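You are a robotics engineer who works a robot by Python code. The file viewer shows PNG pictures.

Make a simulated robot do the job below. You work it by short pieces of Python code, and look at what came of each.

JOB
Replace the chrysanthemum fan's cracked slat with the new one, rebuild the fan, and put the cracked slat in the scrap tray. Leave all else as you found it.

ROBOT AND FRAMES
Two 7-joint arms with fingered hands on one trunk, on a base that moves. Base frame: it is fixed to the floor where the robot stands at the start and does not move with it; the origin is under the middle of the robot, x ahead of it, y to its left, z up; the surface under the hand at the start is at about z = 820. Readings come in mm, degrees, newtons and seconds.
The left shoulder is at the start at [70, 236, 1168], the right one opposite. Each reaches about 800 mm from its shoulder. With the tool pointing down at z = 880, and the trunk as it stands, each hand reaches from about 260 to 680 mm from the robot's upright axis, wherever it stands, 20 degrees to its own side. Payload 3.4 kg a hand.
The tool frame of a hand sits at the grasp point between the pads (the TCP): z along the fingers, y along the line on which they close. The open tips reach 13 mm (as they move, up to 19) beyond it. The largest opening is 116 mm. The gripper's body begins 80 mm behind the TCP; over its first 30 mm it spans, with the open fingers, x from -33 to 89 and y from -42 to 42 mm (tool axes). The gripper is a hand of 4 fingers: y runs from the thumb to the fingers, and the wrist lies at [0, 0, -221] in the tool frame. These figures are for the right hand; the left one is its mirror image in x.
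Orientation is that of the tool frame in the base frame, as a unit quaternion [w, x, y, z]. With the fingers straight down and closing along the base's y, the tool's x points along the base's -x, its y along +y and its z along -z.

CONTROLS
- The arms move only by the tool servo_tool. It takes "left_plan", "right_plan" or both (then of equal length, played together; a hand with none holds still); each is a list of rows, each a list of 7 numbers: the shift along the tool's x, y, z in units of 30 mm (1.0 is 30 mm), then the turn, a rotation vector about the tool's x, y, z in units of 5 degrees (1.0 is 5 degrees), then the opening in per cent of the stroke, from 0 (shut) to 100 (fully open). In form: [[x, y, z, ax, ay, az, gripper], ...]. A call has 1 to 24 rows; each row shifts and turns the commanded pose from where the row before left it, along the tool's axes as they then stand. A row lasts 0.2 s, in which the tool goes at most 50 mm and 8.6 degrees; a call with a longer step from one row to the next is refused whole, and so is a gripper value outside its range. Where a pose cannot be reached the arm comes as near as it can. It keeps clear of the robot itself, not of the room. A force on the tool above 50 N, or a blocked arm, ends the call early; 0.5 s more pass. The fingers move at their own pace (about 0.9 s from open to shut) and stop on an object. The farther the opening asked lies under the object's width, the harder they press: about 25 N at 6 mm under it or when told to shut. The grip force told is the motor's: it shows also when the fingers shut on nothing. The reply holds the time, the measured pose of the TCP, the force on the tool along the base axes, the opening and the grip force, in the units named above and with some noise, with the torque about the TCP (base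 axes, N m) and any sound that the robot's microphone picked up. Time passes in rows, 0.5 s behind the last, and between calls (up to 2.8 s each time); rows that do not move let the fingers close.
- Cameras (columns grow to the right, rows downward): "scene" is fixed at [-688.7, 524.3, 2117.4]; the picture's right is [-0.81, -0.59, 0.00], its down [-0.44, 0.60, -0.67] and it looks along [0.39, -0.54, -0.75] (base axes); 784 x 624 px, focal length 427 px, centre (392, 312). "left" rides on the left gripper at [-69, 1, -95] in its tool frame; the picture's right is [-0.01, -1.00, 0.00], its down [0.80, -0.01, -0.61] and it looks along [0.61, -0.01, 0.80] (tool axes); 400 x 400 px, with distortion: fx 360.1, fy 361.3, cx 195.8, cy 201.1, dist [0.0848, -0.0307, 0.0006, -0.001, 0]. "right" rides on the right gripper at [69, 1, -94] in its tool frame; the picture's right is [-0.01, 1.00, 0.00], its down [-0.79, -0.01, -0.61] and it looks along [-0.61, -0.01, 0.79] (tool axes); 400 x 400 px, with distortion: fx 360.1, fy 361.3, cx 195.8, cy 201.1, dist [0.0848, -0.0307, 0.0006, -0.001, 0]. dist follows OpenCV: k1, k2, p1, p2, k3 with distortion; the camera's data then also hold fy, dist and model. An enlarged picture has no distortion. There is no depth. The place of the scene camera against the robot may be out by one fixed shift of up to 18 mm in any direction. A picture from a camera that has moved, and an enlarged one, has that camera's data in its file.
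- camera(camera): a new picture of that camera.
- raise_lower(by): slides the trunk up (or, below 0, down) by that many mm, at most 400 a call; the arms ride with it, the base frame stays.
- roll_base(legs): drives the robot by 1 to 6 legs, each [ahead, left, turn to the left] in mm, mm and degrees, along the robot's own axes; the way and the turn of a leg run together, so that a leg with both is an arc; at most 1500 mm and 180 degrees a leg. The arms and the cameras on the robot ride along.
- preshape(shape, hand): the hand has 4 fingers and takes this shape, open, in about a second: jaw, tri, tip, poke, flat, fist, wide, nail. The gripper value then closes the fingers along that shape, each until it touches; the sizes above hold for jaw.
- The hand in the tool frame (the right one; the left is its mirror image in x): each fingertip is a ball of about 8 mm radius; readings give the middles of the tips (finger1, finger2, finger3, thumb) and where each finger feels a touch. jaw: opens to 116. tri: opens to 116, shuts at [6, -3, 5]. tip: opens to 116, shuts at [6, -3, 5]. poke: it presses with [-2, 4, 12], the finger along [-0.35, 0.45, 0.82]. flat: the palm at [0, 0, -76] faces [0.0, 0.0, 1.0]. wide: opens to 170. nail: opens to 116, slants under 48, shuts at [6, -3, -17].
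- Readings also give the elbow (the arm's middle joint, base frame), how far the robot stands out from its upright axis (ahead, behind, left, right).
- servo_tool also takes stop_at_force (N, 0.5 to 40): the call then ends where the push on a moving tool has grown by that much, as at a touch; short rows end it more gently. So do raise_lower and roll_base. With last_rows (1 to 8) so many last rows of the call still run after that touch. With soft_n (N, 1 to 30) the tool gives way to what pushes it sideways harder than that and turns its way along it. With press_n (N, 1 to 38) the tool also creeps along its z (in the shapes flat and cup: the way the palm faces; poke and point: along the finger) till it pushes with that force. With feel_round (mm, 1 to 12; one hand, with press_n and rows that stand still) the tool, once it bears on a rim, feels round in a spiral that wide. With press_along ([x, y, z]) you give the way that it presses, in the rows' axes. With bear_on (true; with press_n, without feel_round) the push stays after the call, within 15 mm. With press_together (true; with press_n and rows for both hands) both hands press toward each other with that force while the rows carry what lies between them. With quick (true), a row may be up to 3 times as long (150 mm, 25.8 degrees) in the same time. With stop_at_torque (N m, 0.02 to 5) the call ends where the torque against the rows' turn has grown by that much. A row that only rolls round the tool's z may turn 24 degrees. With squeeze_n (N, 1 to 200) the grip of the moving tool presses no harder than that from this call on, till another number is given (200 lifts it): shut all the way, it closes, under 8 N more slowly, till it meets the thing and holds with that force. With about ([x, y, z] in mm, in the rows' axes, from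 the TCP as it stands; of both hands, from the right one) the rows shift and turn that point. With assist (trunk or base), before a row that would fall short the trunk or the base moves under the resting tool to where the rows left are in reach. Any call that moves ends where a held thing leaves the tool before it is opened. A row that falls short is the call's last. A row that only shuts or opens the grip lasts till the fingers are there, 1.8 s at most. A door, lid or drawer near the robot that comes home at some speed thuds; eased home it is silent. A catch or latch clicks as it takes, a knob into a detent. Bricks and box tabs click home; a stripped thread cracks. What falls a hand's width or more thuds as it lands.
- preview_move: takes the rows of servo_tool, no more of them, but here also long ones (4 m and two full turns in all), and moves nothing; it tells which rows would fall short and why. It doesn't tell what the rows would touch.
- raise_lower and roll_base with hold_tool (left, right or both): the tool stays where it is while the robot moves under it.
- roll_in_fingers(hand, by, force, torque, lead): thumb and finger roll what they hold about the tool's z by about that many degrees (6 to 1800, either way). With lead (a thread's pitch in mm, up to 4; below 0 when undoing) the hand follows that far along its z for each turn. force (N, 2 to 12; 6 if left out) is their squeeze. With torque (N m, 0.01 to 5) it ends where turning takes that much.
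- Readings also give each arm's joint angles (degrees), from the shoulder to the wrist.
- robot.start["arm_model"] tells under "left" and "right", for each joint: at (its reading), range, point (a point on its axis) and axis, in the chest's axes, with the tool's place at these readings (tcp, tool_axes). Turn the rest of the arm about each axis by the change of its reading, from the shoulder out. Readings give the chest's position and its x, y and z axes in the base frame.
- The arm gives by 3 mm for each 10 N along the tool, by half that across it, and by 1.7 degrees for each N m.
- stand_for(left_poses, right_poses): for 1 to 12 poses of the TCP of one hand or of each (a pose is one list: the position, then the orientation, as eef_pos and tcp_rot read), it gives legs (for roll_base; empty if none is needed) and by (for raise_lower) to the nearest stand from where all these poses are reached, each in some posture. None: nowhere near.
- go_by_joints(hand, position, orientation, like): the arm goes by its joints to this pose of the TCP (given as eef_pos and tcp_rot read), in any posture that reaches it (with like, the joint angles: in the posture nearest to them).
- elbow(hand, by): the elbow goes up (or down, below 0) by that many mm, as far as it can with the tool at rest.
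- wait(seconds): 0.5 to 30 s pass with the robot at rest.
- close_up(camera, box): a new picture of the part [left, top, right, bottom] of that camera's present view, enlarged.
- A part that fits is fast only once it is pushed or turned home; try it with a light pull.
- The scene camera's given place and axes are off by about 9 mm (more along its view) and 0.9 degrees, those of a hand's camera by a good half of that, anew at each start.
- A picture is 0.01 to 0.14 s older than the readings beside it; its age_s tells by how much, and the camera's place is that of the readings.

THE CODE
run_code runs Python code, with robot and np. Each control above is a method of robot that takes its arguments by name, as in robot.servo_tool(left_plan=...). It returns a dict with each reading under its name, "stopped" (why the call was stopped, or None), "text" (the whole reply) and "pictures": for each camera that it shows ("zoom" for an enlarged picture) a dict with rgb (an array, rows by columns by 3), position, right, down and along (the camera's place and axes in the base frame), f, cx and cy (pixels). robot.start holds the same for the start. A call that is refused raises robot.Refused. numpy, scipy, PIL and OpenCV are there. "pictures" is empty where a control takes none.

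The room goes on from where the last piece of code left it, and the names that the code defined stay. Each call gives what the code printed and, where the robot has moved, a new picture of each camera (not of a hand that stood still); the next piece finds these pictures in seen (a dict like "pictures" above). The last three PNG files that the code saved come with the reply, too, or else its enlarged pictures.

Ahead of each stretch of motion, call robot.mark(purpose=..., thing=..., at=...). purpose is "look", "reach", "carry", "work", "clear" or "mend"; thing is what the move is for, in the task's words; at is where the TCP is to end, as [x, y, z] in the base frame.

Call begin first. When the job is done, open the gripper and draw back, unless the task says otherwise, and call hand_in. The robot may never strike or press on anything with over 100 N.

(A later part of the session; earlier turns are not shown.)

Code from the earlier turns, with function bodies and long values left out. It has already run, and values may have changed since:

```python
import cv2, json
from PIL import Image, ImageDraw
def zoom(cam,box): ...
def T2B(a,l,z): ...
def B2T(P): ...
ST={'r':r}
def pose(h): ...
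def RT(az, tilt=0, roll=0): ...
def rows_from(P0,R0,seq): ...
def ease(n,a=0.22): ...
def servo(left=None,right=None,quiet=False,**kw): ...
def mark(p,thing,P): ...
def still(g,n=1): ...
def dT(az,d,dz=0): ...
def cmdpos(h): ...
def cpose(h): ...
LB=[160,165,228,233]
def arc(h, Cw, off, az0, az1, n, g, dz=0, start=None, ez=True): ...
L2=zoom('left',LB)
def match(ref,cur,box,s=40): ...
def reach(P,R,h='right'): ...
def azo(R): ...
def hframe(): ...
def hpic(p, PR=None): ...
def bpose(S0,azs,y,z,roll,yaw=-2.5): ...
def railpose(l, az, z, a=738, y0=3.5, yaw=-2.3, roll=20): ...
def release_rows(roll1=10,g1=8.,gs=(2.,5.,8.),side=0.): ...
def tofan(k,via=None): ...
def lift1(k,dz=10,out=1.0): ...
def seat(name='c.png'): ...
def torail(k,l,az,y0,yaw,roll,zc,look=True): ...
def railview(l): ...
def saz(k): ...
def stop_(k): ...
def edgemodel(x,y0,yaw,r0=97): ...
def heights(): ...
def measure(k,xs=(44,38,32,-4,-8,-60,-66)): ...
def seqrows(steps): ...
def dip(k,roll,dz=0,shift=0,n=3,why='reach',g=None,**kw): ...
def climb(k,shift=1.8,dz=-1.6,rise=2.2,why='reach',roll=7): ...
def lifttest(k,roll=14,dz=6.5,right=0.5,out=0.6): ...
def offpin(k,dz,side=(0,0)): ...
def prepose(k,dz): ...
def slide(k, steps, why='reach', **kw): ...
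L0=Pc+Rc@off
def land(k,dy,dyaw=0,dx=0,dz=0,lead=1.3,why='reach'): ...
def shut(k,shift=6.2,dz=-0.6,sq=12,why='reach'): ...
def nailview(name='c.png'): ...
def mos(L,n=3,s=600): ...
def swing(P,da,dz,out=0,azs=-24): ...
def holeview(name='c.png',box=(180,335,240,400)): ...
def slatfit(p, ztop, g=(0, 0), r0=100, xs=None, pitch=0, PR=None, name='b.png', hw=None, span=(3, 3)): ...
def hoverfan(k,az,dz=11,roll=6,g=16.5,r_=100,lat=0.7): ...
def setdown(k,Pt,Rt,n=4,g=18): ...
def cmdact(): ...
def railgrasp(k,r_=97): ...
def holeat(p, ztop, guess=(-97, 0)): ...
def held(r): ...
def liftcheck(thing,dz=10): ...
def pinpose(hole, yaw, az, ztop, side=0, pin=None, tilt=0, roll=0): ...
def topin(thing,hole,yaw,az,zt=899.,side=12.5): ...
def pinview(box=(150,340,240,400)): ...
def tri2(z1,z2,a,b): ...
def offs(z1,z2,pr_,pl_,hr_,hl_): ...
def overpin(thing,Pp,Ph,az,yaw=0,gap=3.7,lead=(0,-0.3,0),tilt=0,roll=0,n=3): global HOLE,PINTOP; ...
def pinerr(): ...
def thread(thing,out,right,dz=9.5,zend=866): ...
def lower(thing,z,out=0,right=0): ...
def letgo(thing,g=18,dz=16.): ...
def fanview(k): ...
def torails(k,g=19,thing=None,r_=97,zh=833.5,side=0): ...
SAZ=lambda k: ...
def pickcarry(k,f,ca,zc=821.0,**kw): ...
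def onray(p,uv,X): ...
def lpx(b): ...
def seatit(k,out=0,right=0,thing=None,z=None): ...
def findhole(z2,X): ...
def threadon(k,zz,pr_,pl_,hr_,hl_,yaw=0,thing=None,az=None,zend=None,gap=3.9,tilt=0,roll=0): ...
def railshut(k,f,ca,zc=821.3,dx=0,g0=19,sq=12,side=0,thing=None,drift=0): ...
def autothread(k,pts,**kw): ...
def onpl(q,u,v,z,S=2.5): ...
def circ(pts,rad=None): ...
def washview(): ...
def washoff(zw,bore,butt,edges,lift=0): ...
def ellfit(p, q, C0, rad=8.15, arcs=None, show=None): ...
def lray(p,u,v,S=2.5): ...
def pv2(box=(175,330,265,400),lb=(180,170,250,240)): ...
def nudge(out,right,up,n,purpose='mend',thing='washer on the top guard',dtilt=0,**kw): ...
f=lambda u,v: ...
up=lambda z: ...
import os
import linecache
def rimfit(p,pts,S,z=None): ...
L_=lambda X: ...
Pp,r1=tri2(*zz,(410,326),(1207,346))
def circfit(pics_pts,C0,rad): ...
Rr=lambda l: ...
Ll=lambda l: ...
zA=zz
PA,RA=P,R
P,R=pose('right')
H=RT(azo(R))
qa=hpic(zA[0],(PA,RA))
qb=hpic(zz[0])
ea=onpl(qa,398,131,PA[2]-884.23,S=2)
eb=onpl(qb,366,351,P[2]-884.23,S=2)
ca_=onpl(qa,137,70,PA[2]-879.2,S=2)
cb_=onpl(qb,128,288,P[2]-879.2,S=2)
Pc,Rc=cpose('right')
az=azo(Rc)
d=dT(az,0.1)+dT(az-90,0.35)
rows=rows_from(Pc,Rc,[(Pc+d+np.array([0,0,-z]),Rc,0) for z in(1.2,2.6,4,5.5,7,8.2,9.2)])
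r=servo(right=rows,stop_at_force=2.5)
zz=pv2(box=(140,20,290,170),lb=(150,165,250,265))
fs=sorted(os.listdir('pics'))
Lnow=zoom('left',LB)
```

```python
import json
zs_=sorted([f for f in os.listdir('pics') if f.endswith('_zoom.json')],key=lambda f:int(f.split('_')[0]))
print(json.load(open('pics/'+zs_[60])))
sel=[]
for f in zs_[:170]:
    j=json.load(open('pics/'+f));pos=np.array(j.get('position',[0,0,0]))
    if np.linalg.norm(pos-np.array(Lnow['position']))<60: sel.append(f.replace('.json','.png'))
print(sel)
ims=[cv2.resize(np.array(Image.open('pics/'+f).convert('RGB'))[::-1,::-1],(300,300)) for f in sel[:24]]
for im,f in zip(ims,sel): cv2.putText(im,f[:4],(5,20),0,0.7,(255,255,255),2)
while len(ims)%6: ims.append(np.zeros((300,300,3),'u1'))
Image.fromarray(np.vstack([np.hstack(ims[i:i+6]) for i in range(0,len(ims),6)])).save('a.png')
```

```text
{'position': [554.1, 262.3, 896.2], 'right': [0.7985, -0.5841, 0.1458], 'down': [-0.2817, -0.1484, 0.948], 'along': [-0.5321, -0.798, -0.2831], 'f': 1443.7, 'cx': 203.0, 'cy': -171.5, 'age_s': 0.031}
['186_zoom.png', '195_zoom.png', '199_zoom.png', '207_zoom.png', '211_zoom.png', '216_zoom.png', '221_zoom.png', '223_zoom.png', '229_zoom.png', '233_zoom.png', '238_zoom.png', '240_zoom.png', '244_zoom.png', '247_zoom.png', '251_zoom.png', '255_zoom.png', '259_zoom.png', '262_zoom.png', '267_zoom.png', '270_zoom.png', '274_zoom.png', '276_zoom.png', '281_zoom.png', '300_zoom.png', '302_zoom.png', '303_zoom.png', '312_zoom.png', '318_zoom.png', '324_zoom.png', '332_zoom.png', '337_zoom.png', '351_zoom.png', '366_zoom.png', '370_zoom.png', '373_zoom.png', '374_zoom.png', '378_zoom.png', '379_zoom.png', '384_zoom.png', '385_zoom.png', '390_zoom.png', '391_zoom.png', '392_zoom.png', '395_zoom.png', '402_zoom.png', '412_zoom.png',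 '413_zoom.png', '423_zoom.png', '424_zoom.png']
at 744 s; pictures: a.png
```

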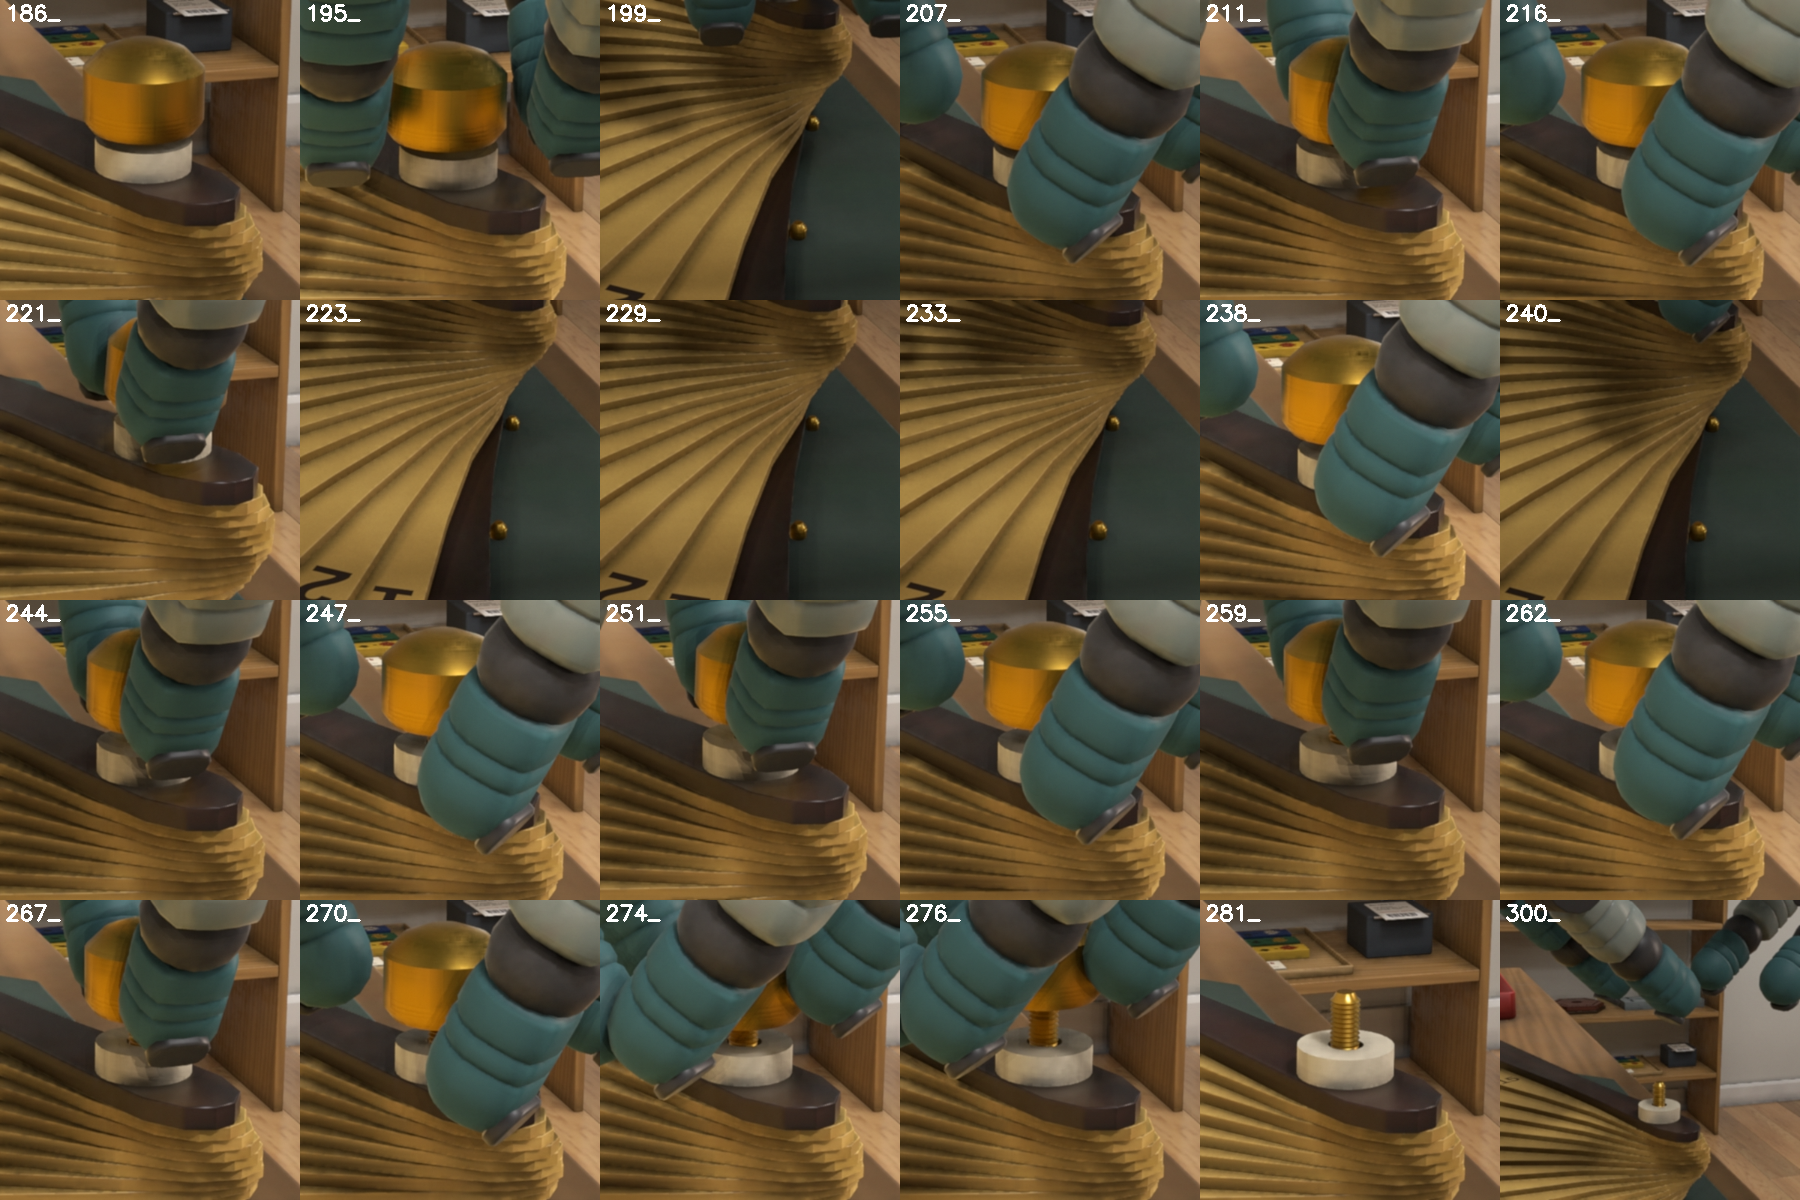

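```python
Pc,Rc=cpose('right');AB=[18.1,-0.9,0.];print('axis by command',B2T(Pc+Rc@np.array(AB)))
CWs=Pc+Rc@np.array(AB)
def rollrows(deg,n,g): 
    u=np.diff(np.r_[0,ease(n,0.15)]);return [[0,0,0,0,0,float(deg*x/5),float(g)] for x in u]
rows=rollrows(74.2+135,14,0);print(max(x[5] for x in rows)*5)
mark('work','cap on the fan pin',CWs-RT(-135)@np.array(AB))
Lpre=zoom('left',LB)
try:
    r=servo(right=still(0,2)+rows,about=AB,press_n=2.5,squeeze_n=7)
    print(r['right_fingertips'],r['right_wrist_torque']);cmdact()
except robot.Refused as e: print('refused',e)
def capview():
    L=zoom('left',LB);Rr=zoom('right',[150,60,290,200])
    Image.fromarray(np.hstack([cv2.resize(L['rgb'][::-1,::-1],(800,800),interpolation=cv2.INTER_CUBIC),cv2.resize(Rr['rgb'],(800,800),interpolation=cv2.INTER_CUBIC)])).save('c.png');return L,Rr
cv=capview()
```

```text
axis by command [464.23  28.16 899.84]
16.891725622885275
refused row 4 steps farther than a row can; nothing moved
at 744 s; pictures: scene, c.png
```

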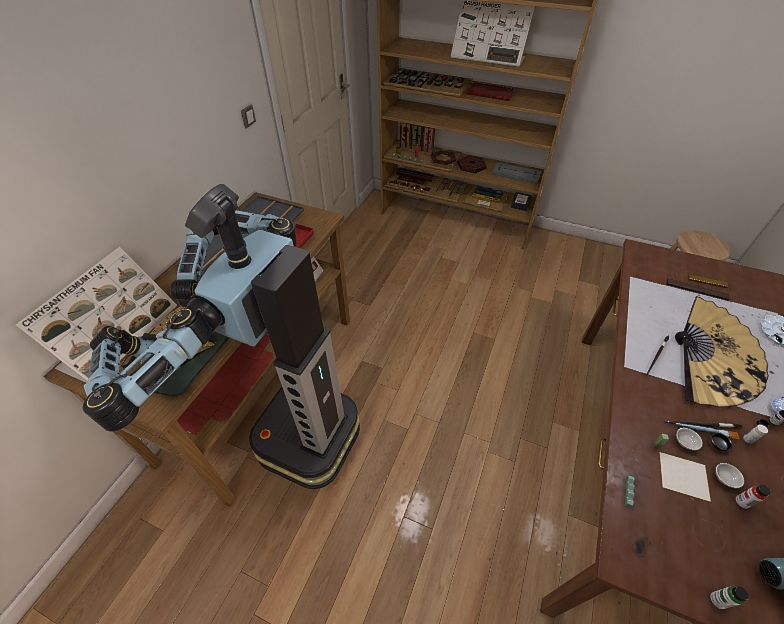

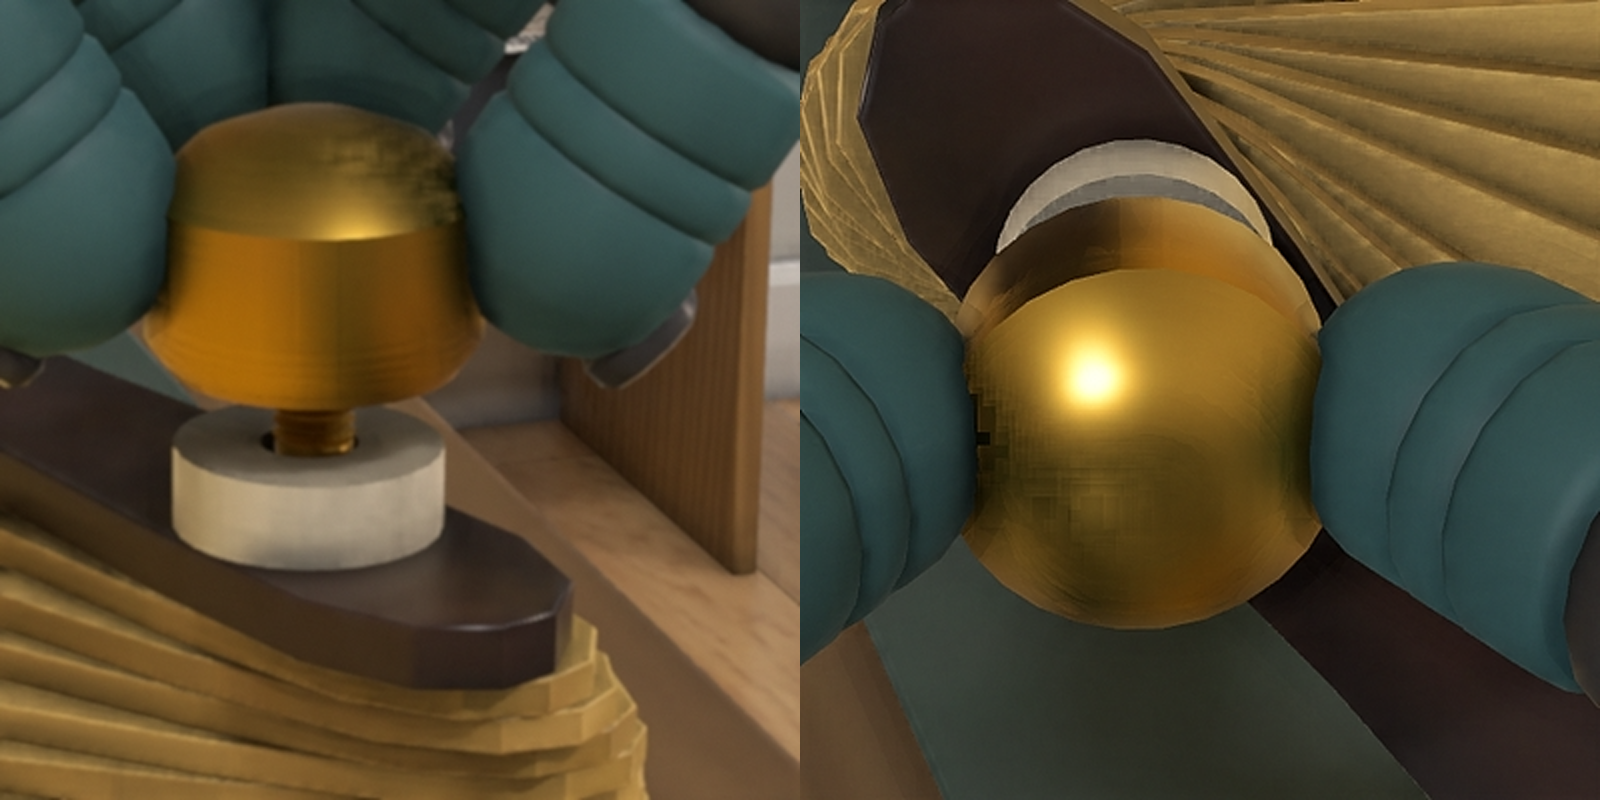

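```python
deg=[4.0]+[8.55]*20+[5.2]
r=servo(right=still(0,2)+[[0,0,0,0,0,d_/5,0.] for d_ in deg],about=AB,press_n=2.5,squeeze_n=7)
print(r['right_fingertips'],r['right_wrist_torque']);cmdact()
cv=capview()
```

```text
right T [469.61  44.94 897.  ] az -106.5 zax [-0.   -0.01 -1.  ] F [-0.8, -1.0, 1.6] w 11.7 gf 7.2 q [94.8, -9.2, -101.5, 103.2, -88.0, 77.4, 127.7]
t 749.1 stopped: None ['right_touch: [[18.1, 8.9, 3.1], -, -, [18.8, -9.9, 2.9]]', "right joints allow a turn about the tool's z of: [40.0, -300.0]"]
[[19.5, 14.7, 3.9], [-19.0, 8.2, 3.6], [-18.7, -4.1, 3.5], [19.2, -15.6, 3.9]] [-0.03, 0.04, 0.04]
cmd-act (out,right,up) [-0.8  1.7 -0.3]
at 749 s; pictures: scene, right, c.png
```

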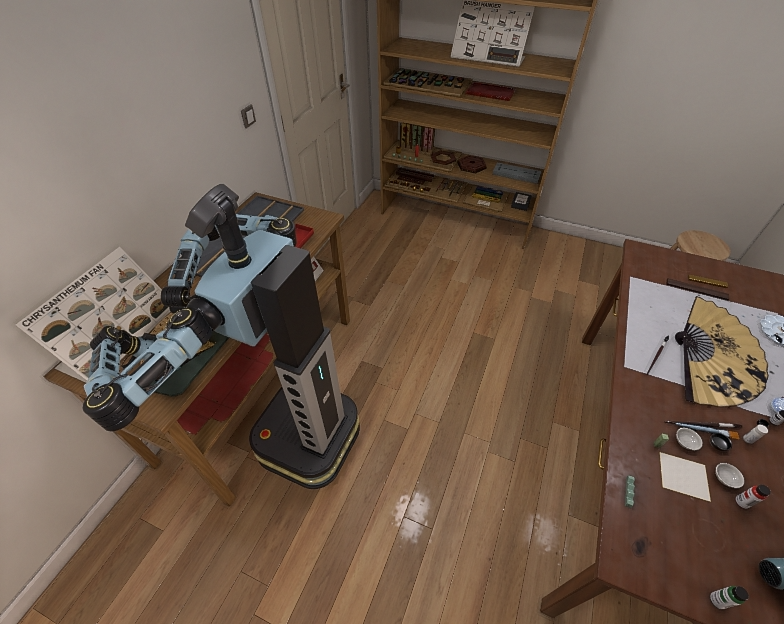

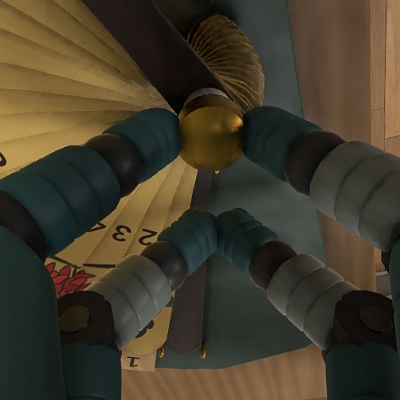

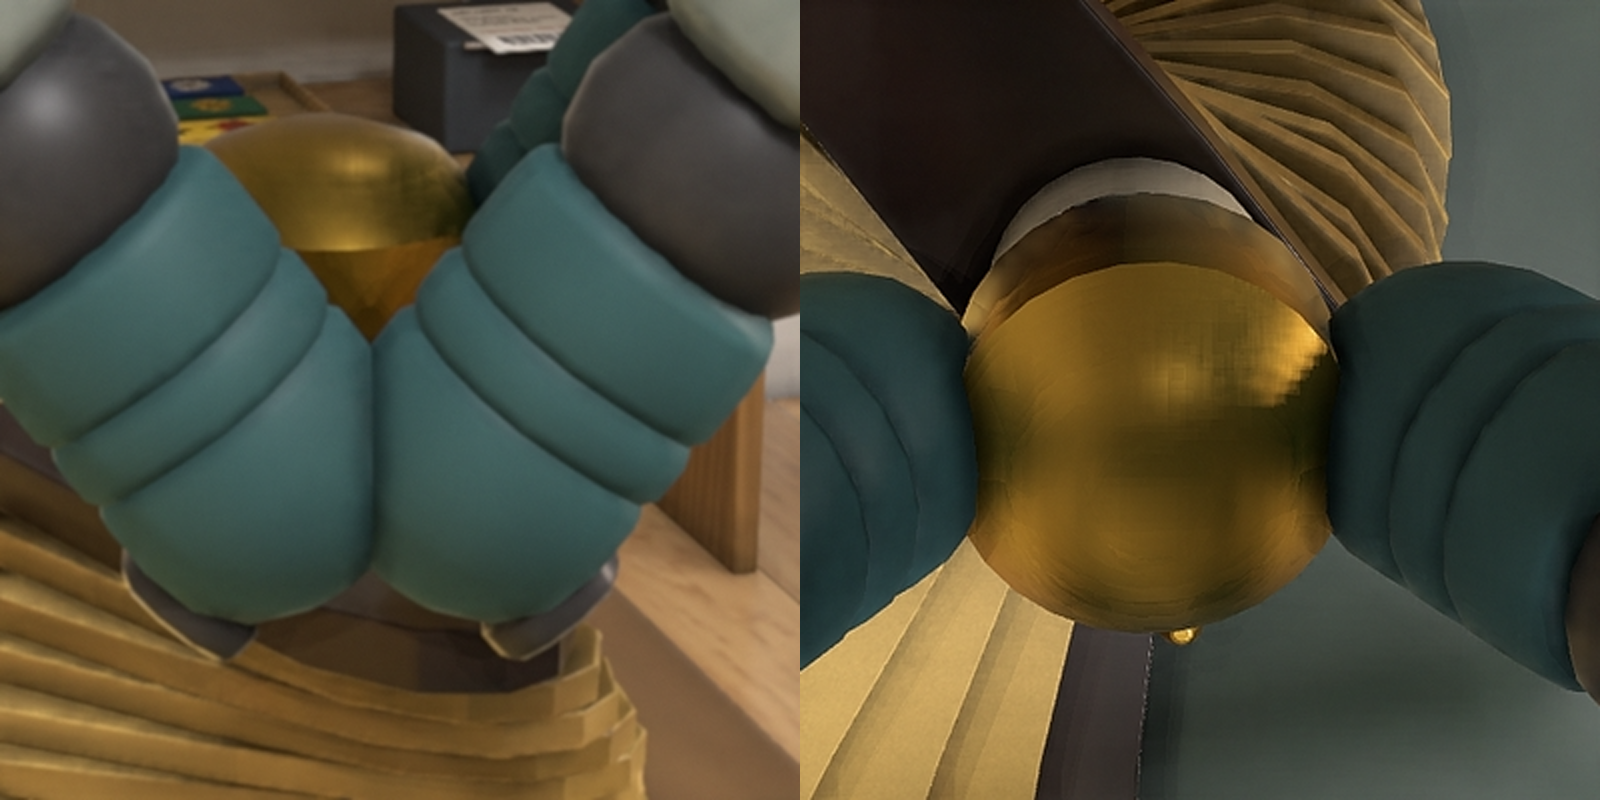

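```python
off=np.array([18.9,-0.6,0.]);Pc,Rc=cpose('right');CW=Pc+Rc@off+np.array([0,0,0.7]);print(B2T(CW))
def swingback(CW,az0):
    mark('reach','cap on the fan pin',CW-RT(180)@off)
    n=int(np.ceil((180-az0)/20))
    return servo(right=still(28,1)+arc('right',CW,off,az0,180,n,28,start=(cmdpos('right'),RT(az0))),quick=True)
r=swingback(CW,-106.5);print(r['right_fingertips']);cmdact()
cv=capview()
```

```text
[463.39  27.92 897.61]
right T [482.09  28.32 898.4 ] az -179.6 zax [ 0.   -0.01 -1.  ] F [0.7, 0.2, -0.3] w 33.9 gf 0.0 q [93.8, -4.8, -101.0, 105.4, -89.1, 78.6, -161.2]
t 753.6 stopped: None ["right joints allow a turn about the tool's z of: [330.0, -10.0]"]
[[19.5, 24.9, 4.3], [-18.7, 24.0, 3.4], [-18.8, -23.9, 4.9], [19.2, -24.0, 3.3]]
cmd-act (out,right,up) [-0.3  0.  -0.2]
at 754 s; pictures: scene, right, c.png
```

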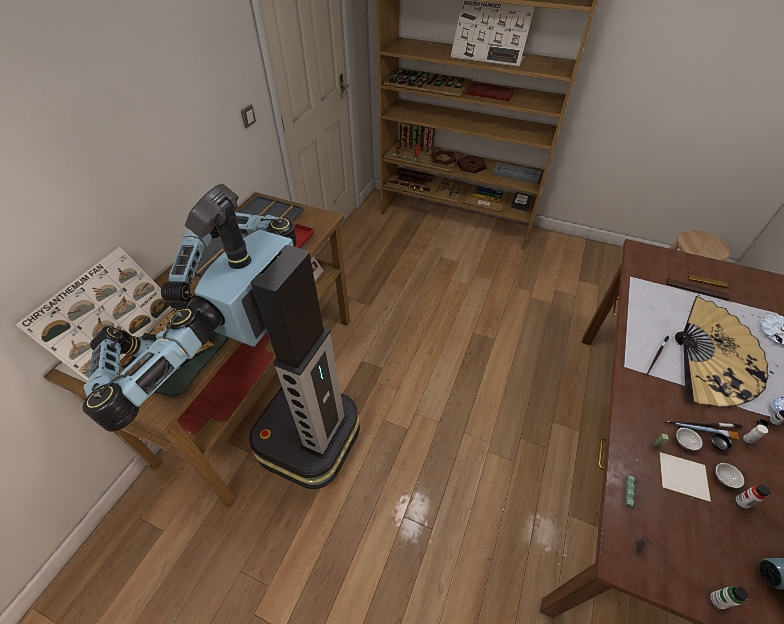

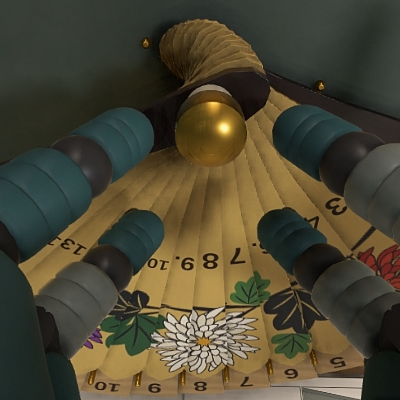

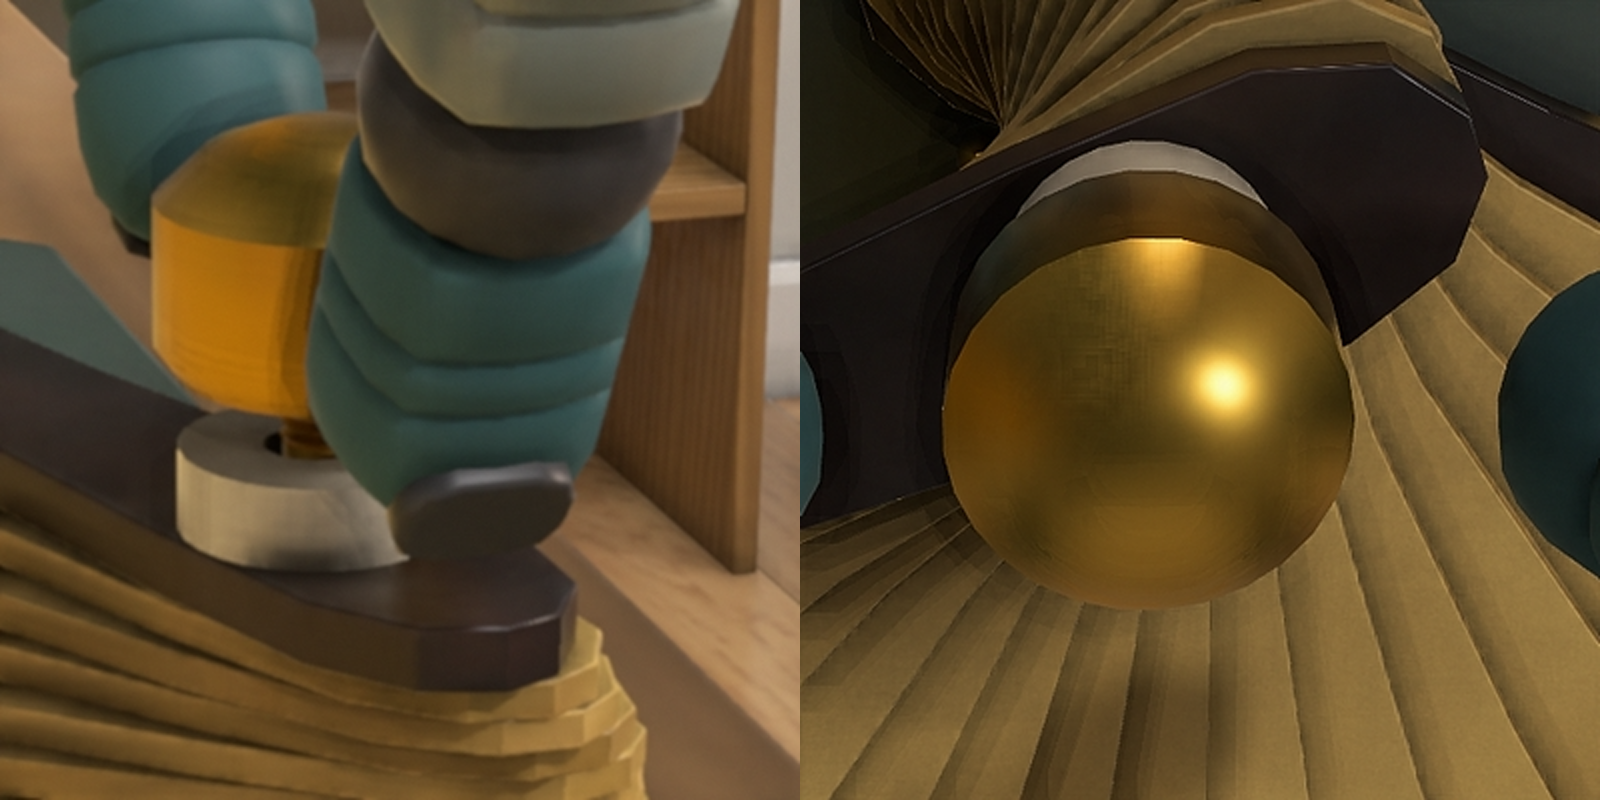

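```python
c,e=rimfit(cv[1],(143,554,238),2);print(c,e)
LrefC,RrefC=cv;cref=c.copy()
def capread():
    L,Rr=capview()
    dr,s3=match(RrefC['rgb'],Rr['rgb'],(70,110,280,310),45)
    F=L['rgb'][::-1,::-1];F0=LrefC['rgb'][::-1,::-1]
    dc,s1=match(F0,F,(70,85,130,135),40);dw,s2=match(F0,F,(80,215,140,290),25);dg,s4=match(F0,F,(170,300,310,360),25)
    print('cap',dc.round(1),round(s1,2),'washer',dw.round(1),round(s2,2),'guard',dg.round(1),round(s4,2),'hand',dr.round(1),round(s3,2),'sunk %.2f'%((dc[1]-dg[1])/8.14))
    return dr,(dc[1]-dg[1])/8.14,dg
def screw(CW,az1=-135,dz=-0.55,sq=7,n=22,**kw):
    mark('work','cap on the fan pin',CW-RT(az1)@off)
    Pc=cmdpos('right');P0=CW-RT(180)@off
    pre_=rows_from(Pc,RT(180),[(P0,RT(180),22)]) if np.linalg.norm(P0-Pc)>0.7 else []
    st=(P0 if pre_ else Pc,RT(180))
    r=servo(right=pre_+still(0,1)+arc('right',CW,off,180,az1,n,0,dz=dz,start=st),quick=True,squeeze_n=sq,**kw);print(r['right_wrist_torque'],r['right_fingertips'])
    return r
d=c-np.array([19.0,-0.5,0.]);print(d)
CW=CW+RT(180)@np.array([d[0],d[1],0])*0.8+np.array([0,0,-0.8*d[2]]);print(B2T(CW))
r=screw(CW);cv2_=capview()
```

```text
[20.18 -0.85  0.52] [-0.  0.  0.]
[ 1.18 -0.35  0.52]
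[462.45  27.64 897.19]
right T [474.91  40.68 897.  ] az -134.9 zax [ 0.   -0.01 -1.  ] F [0.6, -0.1, 0.1] w 10.0 gf 7.4 q [95.6, -7.8, -101.6, 103.7, -87.3, 77.0, 154.9]
t 759.5 stopped: None ['right_touch: [[18.1, 8.9, 4.4], -, -, [18.3, -9.8, 3.7]]', "right joints allow a turn about the tool's z of: [20.0, -320.0]"]
[0.05, 0.03, 0.02] [[19.0, 14.6, 4.6], [-19.2, 6.3, 3.9], [-19.0, -4.3, 4.2], [17.9, -16.2, 3.9]]
at 759 s; pictures: scene, right, c.png
```

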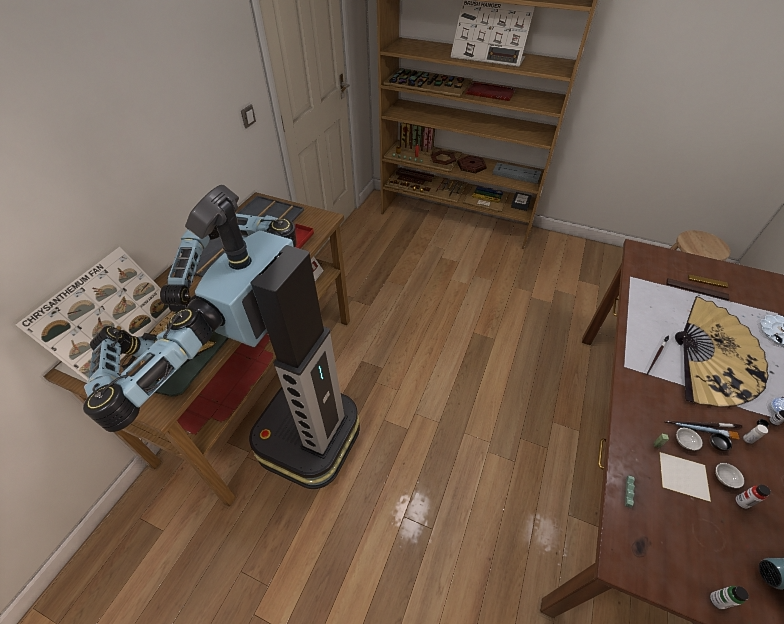

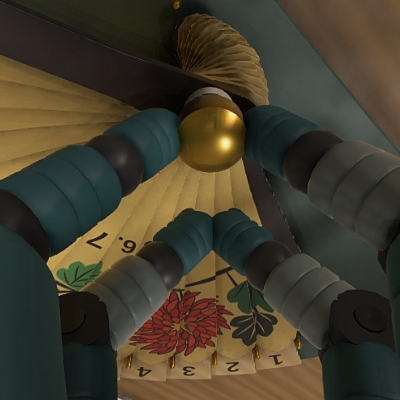

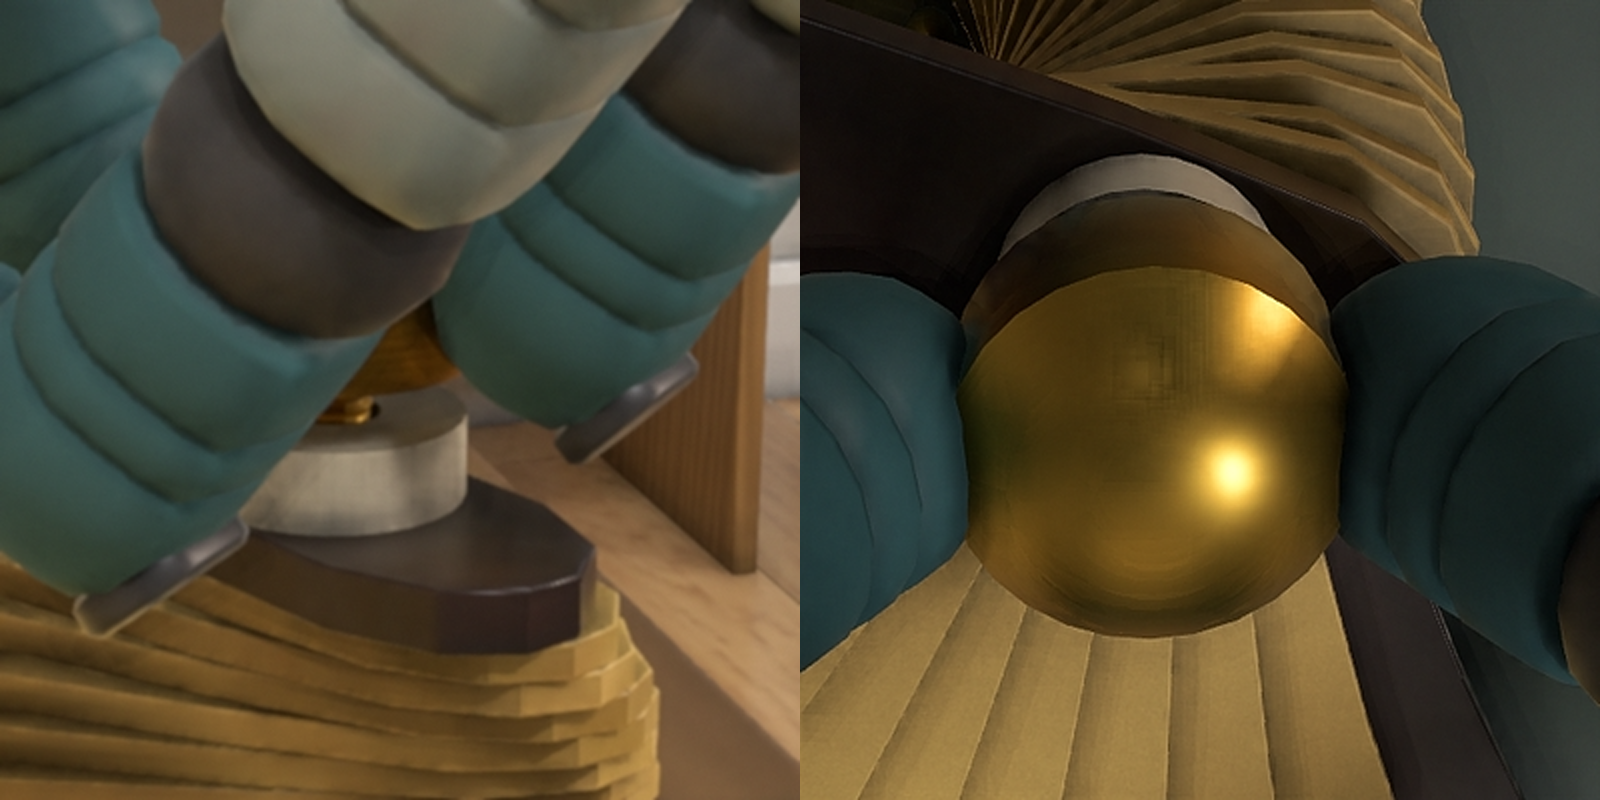

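```python
seat('a.png');print(rimfit(cv2_[1],(157,548,266),2))
zt=zoom('left',[170,110,380,270]);Image.fromarray(cv2.resize(zt['rgb'][::-1,::-1],(1000,1000),interpolation=cv2.INTER_CUBIC)).save('b.png')
```

```text
(array([17.08, -0.43,  4.48]), array([ 0.,  0., -0.]))
at 759 s; pictures: a.png, b.png
```

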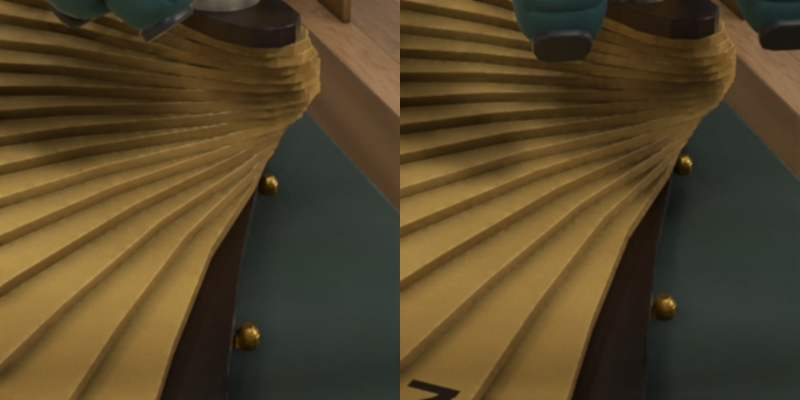

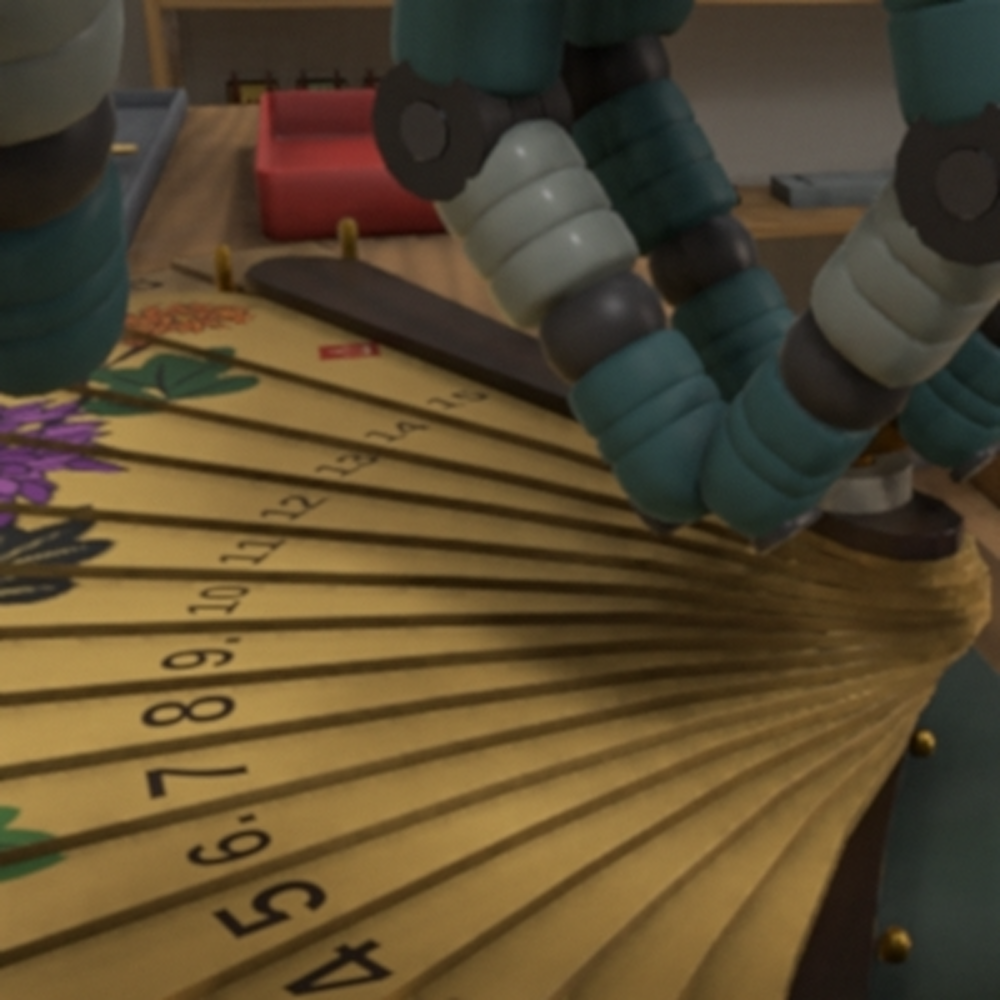

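```python
def swingback(CW,az0,down=0):
    mark('reach','cap on the fan pin',CW-RT(180)@off)
    n=int(np.ceil((180-az0)/20));Pc=cmdpos('right');P1=Pc+np.array([0,0,-down])
    rows=(rows_from(Pc,RT(az0),[(P1,RT(az0),0)]) if down else [])+still(28,1)+arc('right',CW,off,az0,180,n,28,start=(P1,RT(az0)))
    return servo(right=rows,quick=True)
CW=CW+T2B(0.5,0,-0.55)
r=swingback(CW,-135,down=1.5);dr,sunk,dg=capread();SUNK=[0,sunk]
```

```text
right T [482.24  29.   895.9 ] az -179.6 zax [ 0.   -0.01 -1.  ] F [-0.5, -0.3, 0.4] w 32.6 gf 0.0 q [93.9, -4.8, -101.0, 105.6, -89.1, 78.5, -160.9]
t 764.4 stopped: None ["right joints allow a turn about the tool's z of: [330.0, -10.0]"]
cap [1.6 3.9] 0.97 washer [ 9.8 -2.1] 0.98 guard [ 8.8 -1.5] 0.99 hand [-4.1 12.9] 0.98 sunk 0.67
at 764 s; pictures: scene, right, c.png
```

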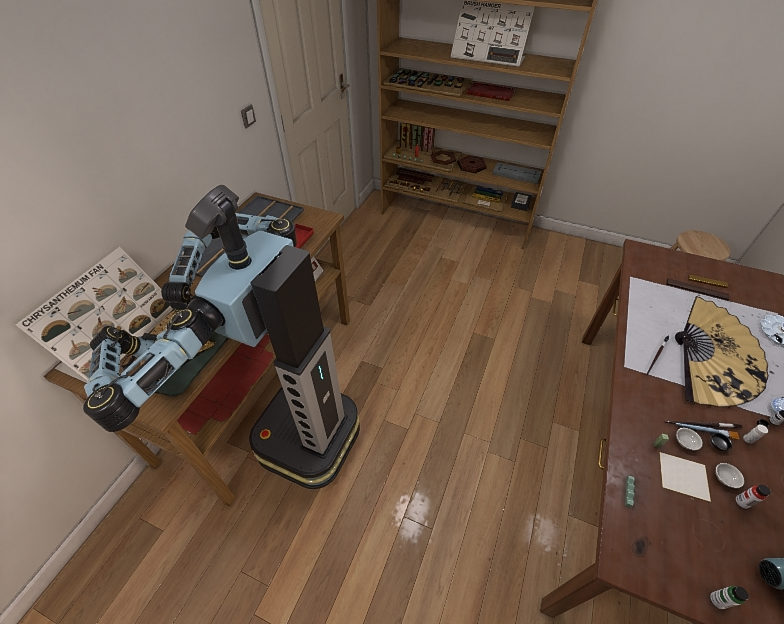

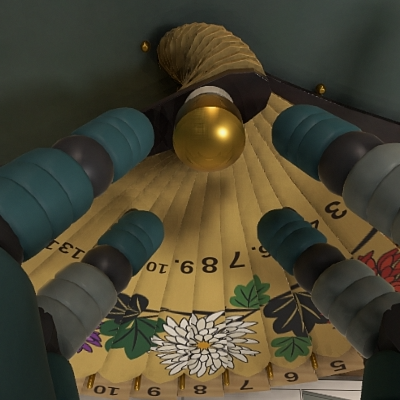

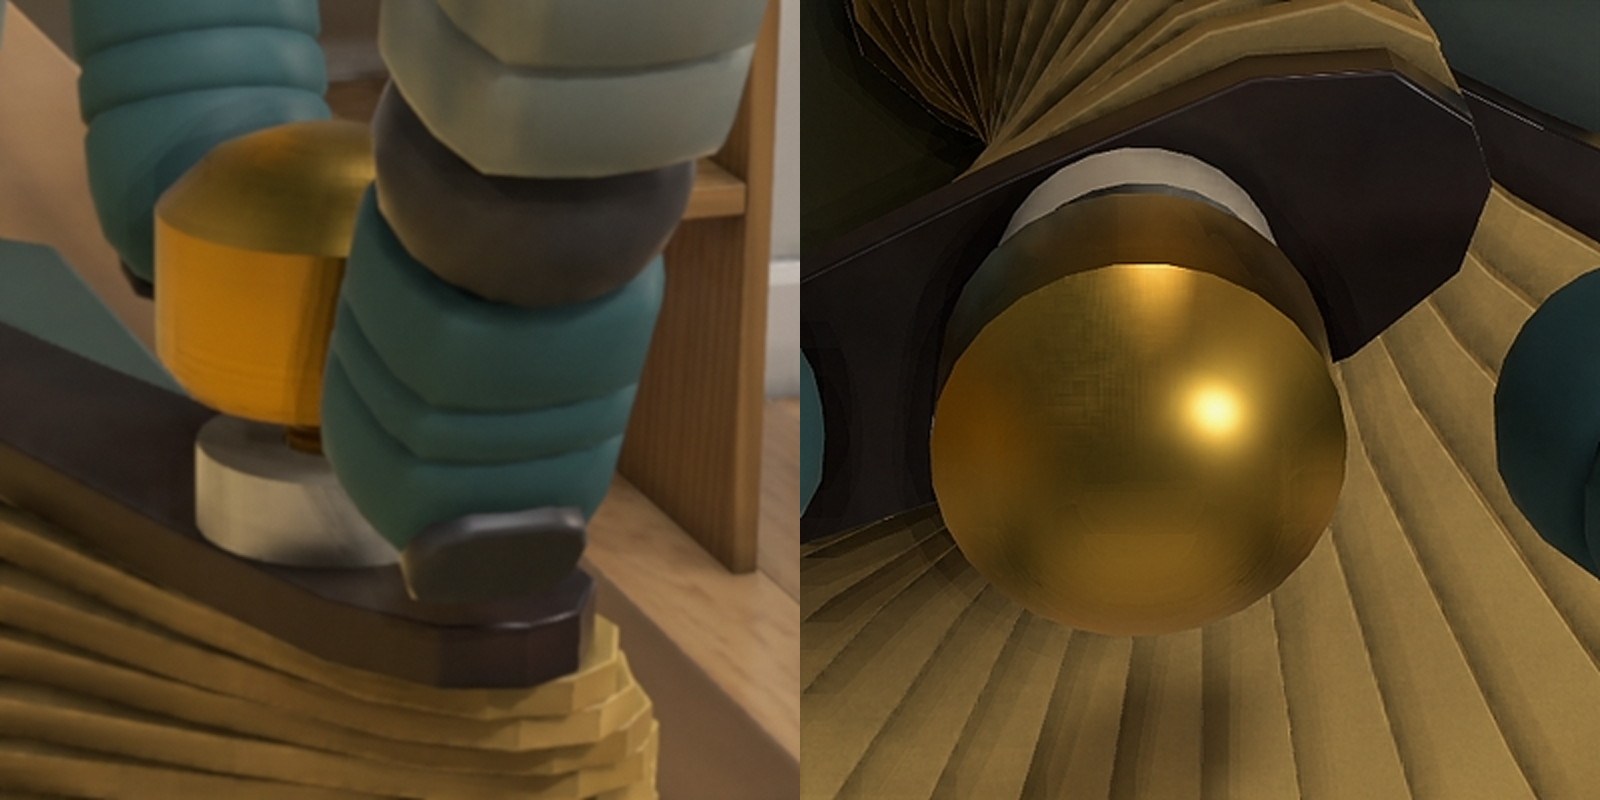

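```python
c,e=rimfit(zoom('right',[150,60,290,200]),(131,547,263),2);print(c)
Pc,Rc=cpose('right');print(B2T(Pc+Rc@off),B2T(CW))
d=c-np.array([19.0,-0.5,-0.6]);CW=CW+RT(180)@np.array([d[0],d[1],0])*0.5;print(B2T(CW))
r=screw(CW,dz=-1.6);cv2_=capview();L1_=cv2_[0]
CW=CW+T2B(0,0,-0.45)
r=swingback(CW,-135);dr,sunk,dg=capread();SUNK.append(sunk)
Image.fromarray(cv2.resize(L1_['rgb'][::-1,::-1],(600,600))).save('a.png')
```

```text
[19.79 -1.36 -1.35]
[462.77  27.9  897.18] [462.95  27.64 896.64]
[462.55  27.21 896.64]
right T [475.56  41.76 895.2 ] az -134.8 zax [-0.   -0.01 -1.  ] F [0.3, 0.2, -0.5] w 10.6 gf 7.0 q [93.9, -7.7, -101.7, 103.4, -88.7, 77.5, 154.9]
t 770.4 stopped: None ['right_touch: [[17.9, 9.0, 4.2], -, -, [19.4, -10.8, 3.7]]', "right joints allow a turn about the tool's z of: [20.0, -320.0]"]
[-0.01, 0.0, 0.03] [[18.8, 15.3, 4.0], [-18.3, 4.7, 5.0], [-19.4, -7.7, 4.0], [19.3, -14.8, 3.7]]
right T [480.06  27.03 896.6 ] az -179.6 zax [-0.   -0.01 -1.  ] F [0.2, -0.1, 0.0] w 33.5 gf 0.0 q [93.7, -4.8, -101.4, 105.7, -89.4, 78.2, -160.8]
t 775.1 stopped: None ["right joints allow a turn about the tool's z of: [330.0, -10.0]"]
cap [1.7 9.8] 0.99 washer [ 7.2 -2.3] 0.95 guard [ 6.8 -1.9] 0.98 hand [ 2.6 16.1] 0.98 sunk 1.44
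at 775 s; pictures: scene, c.png, a.png
```

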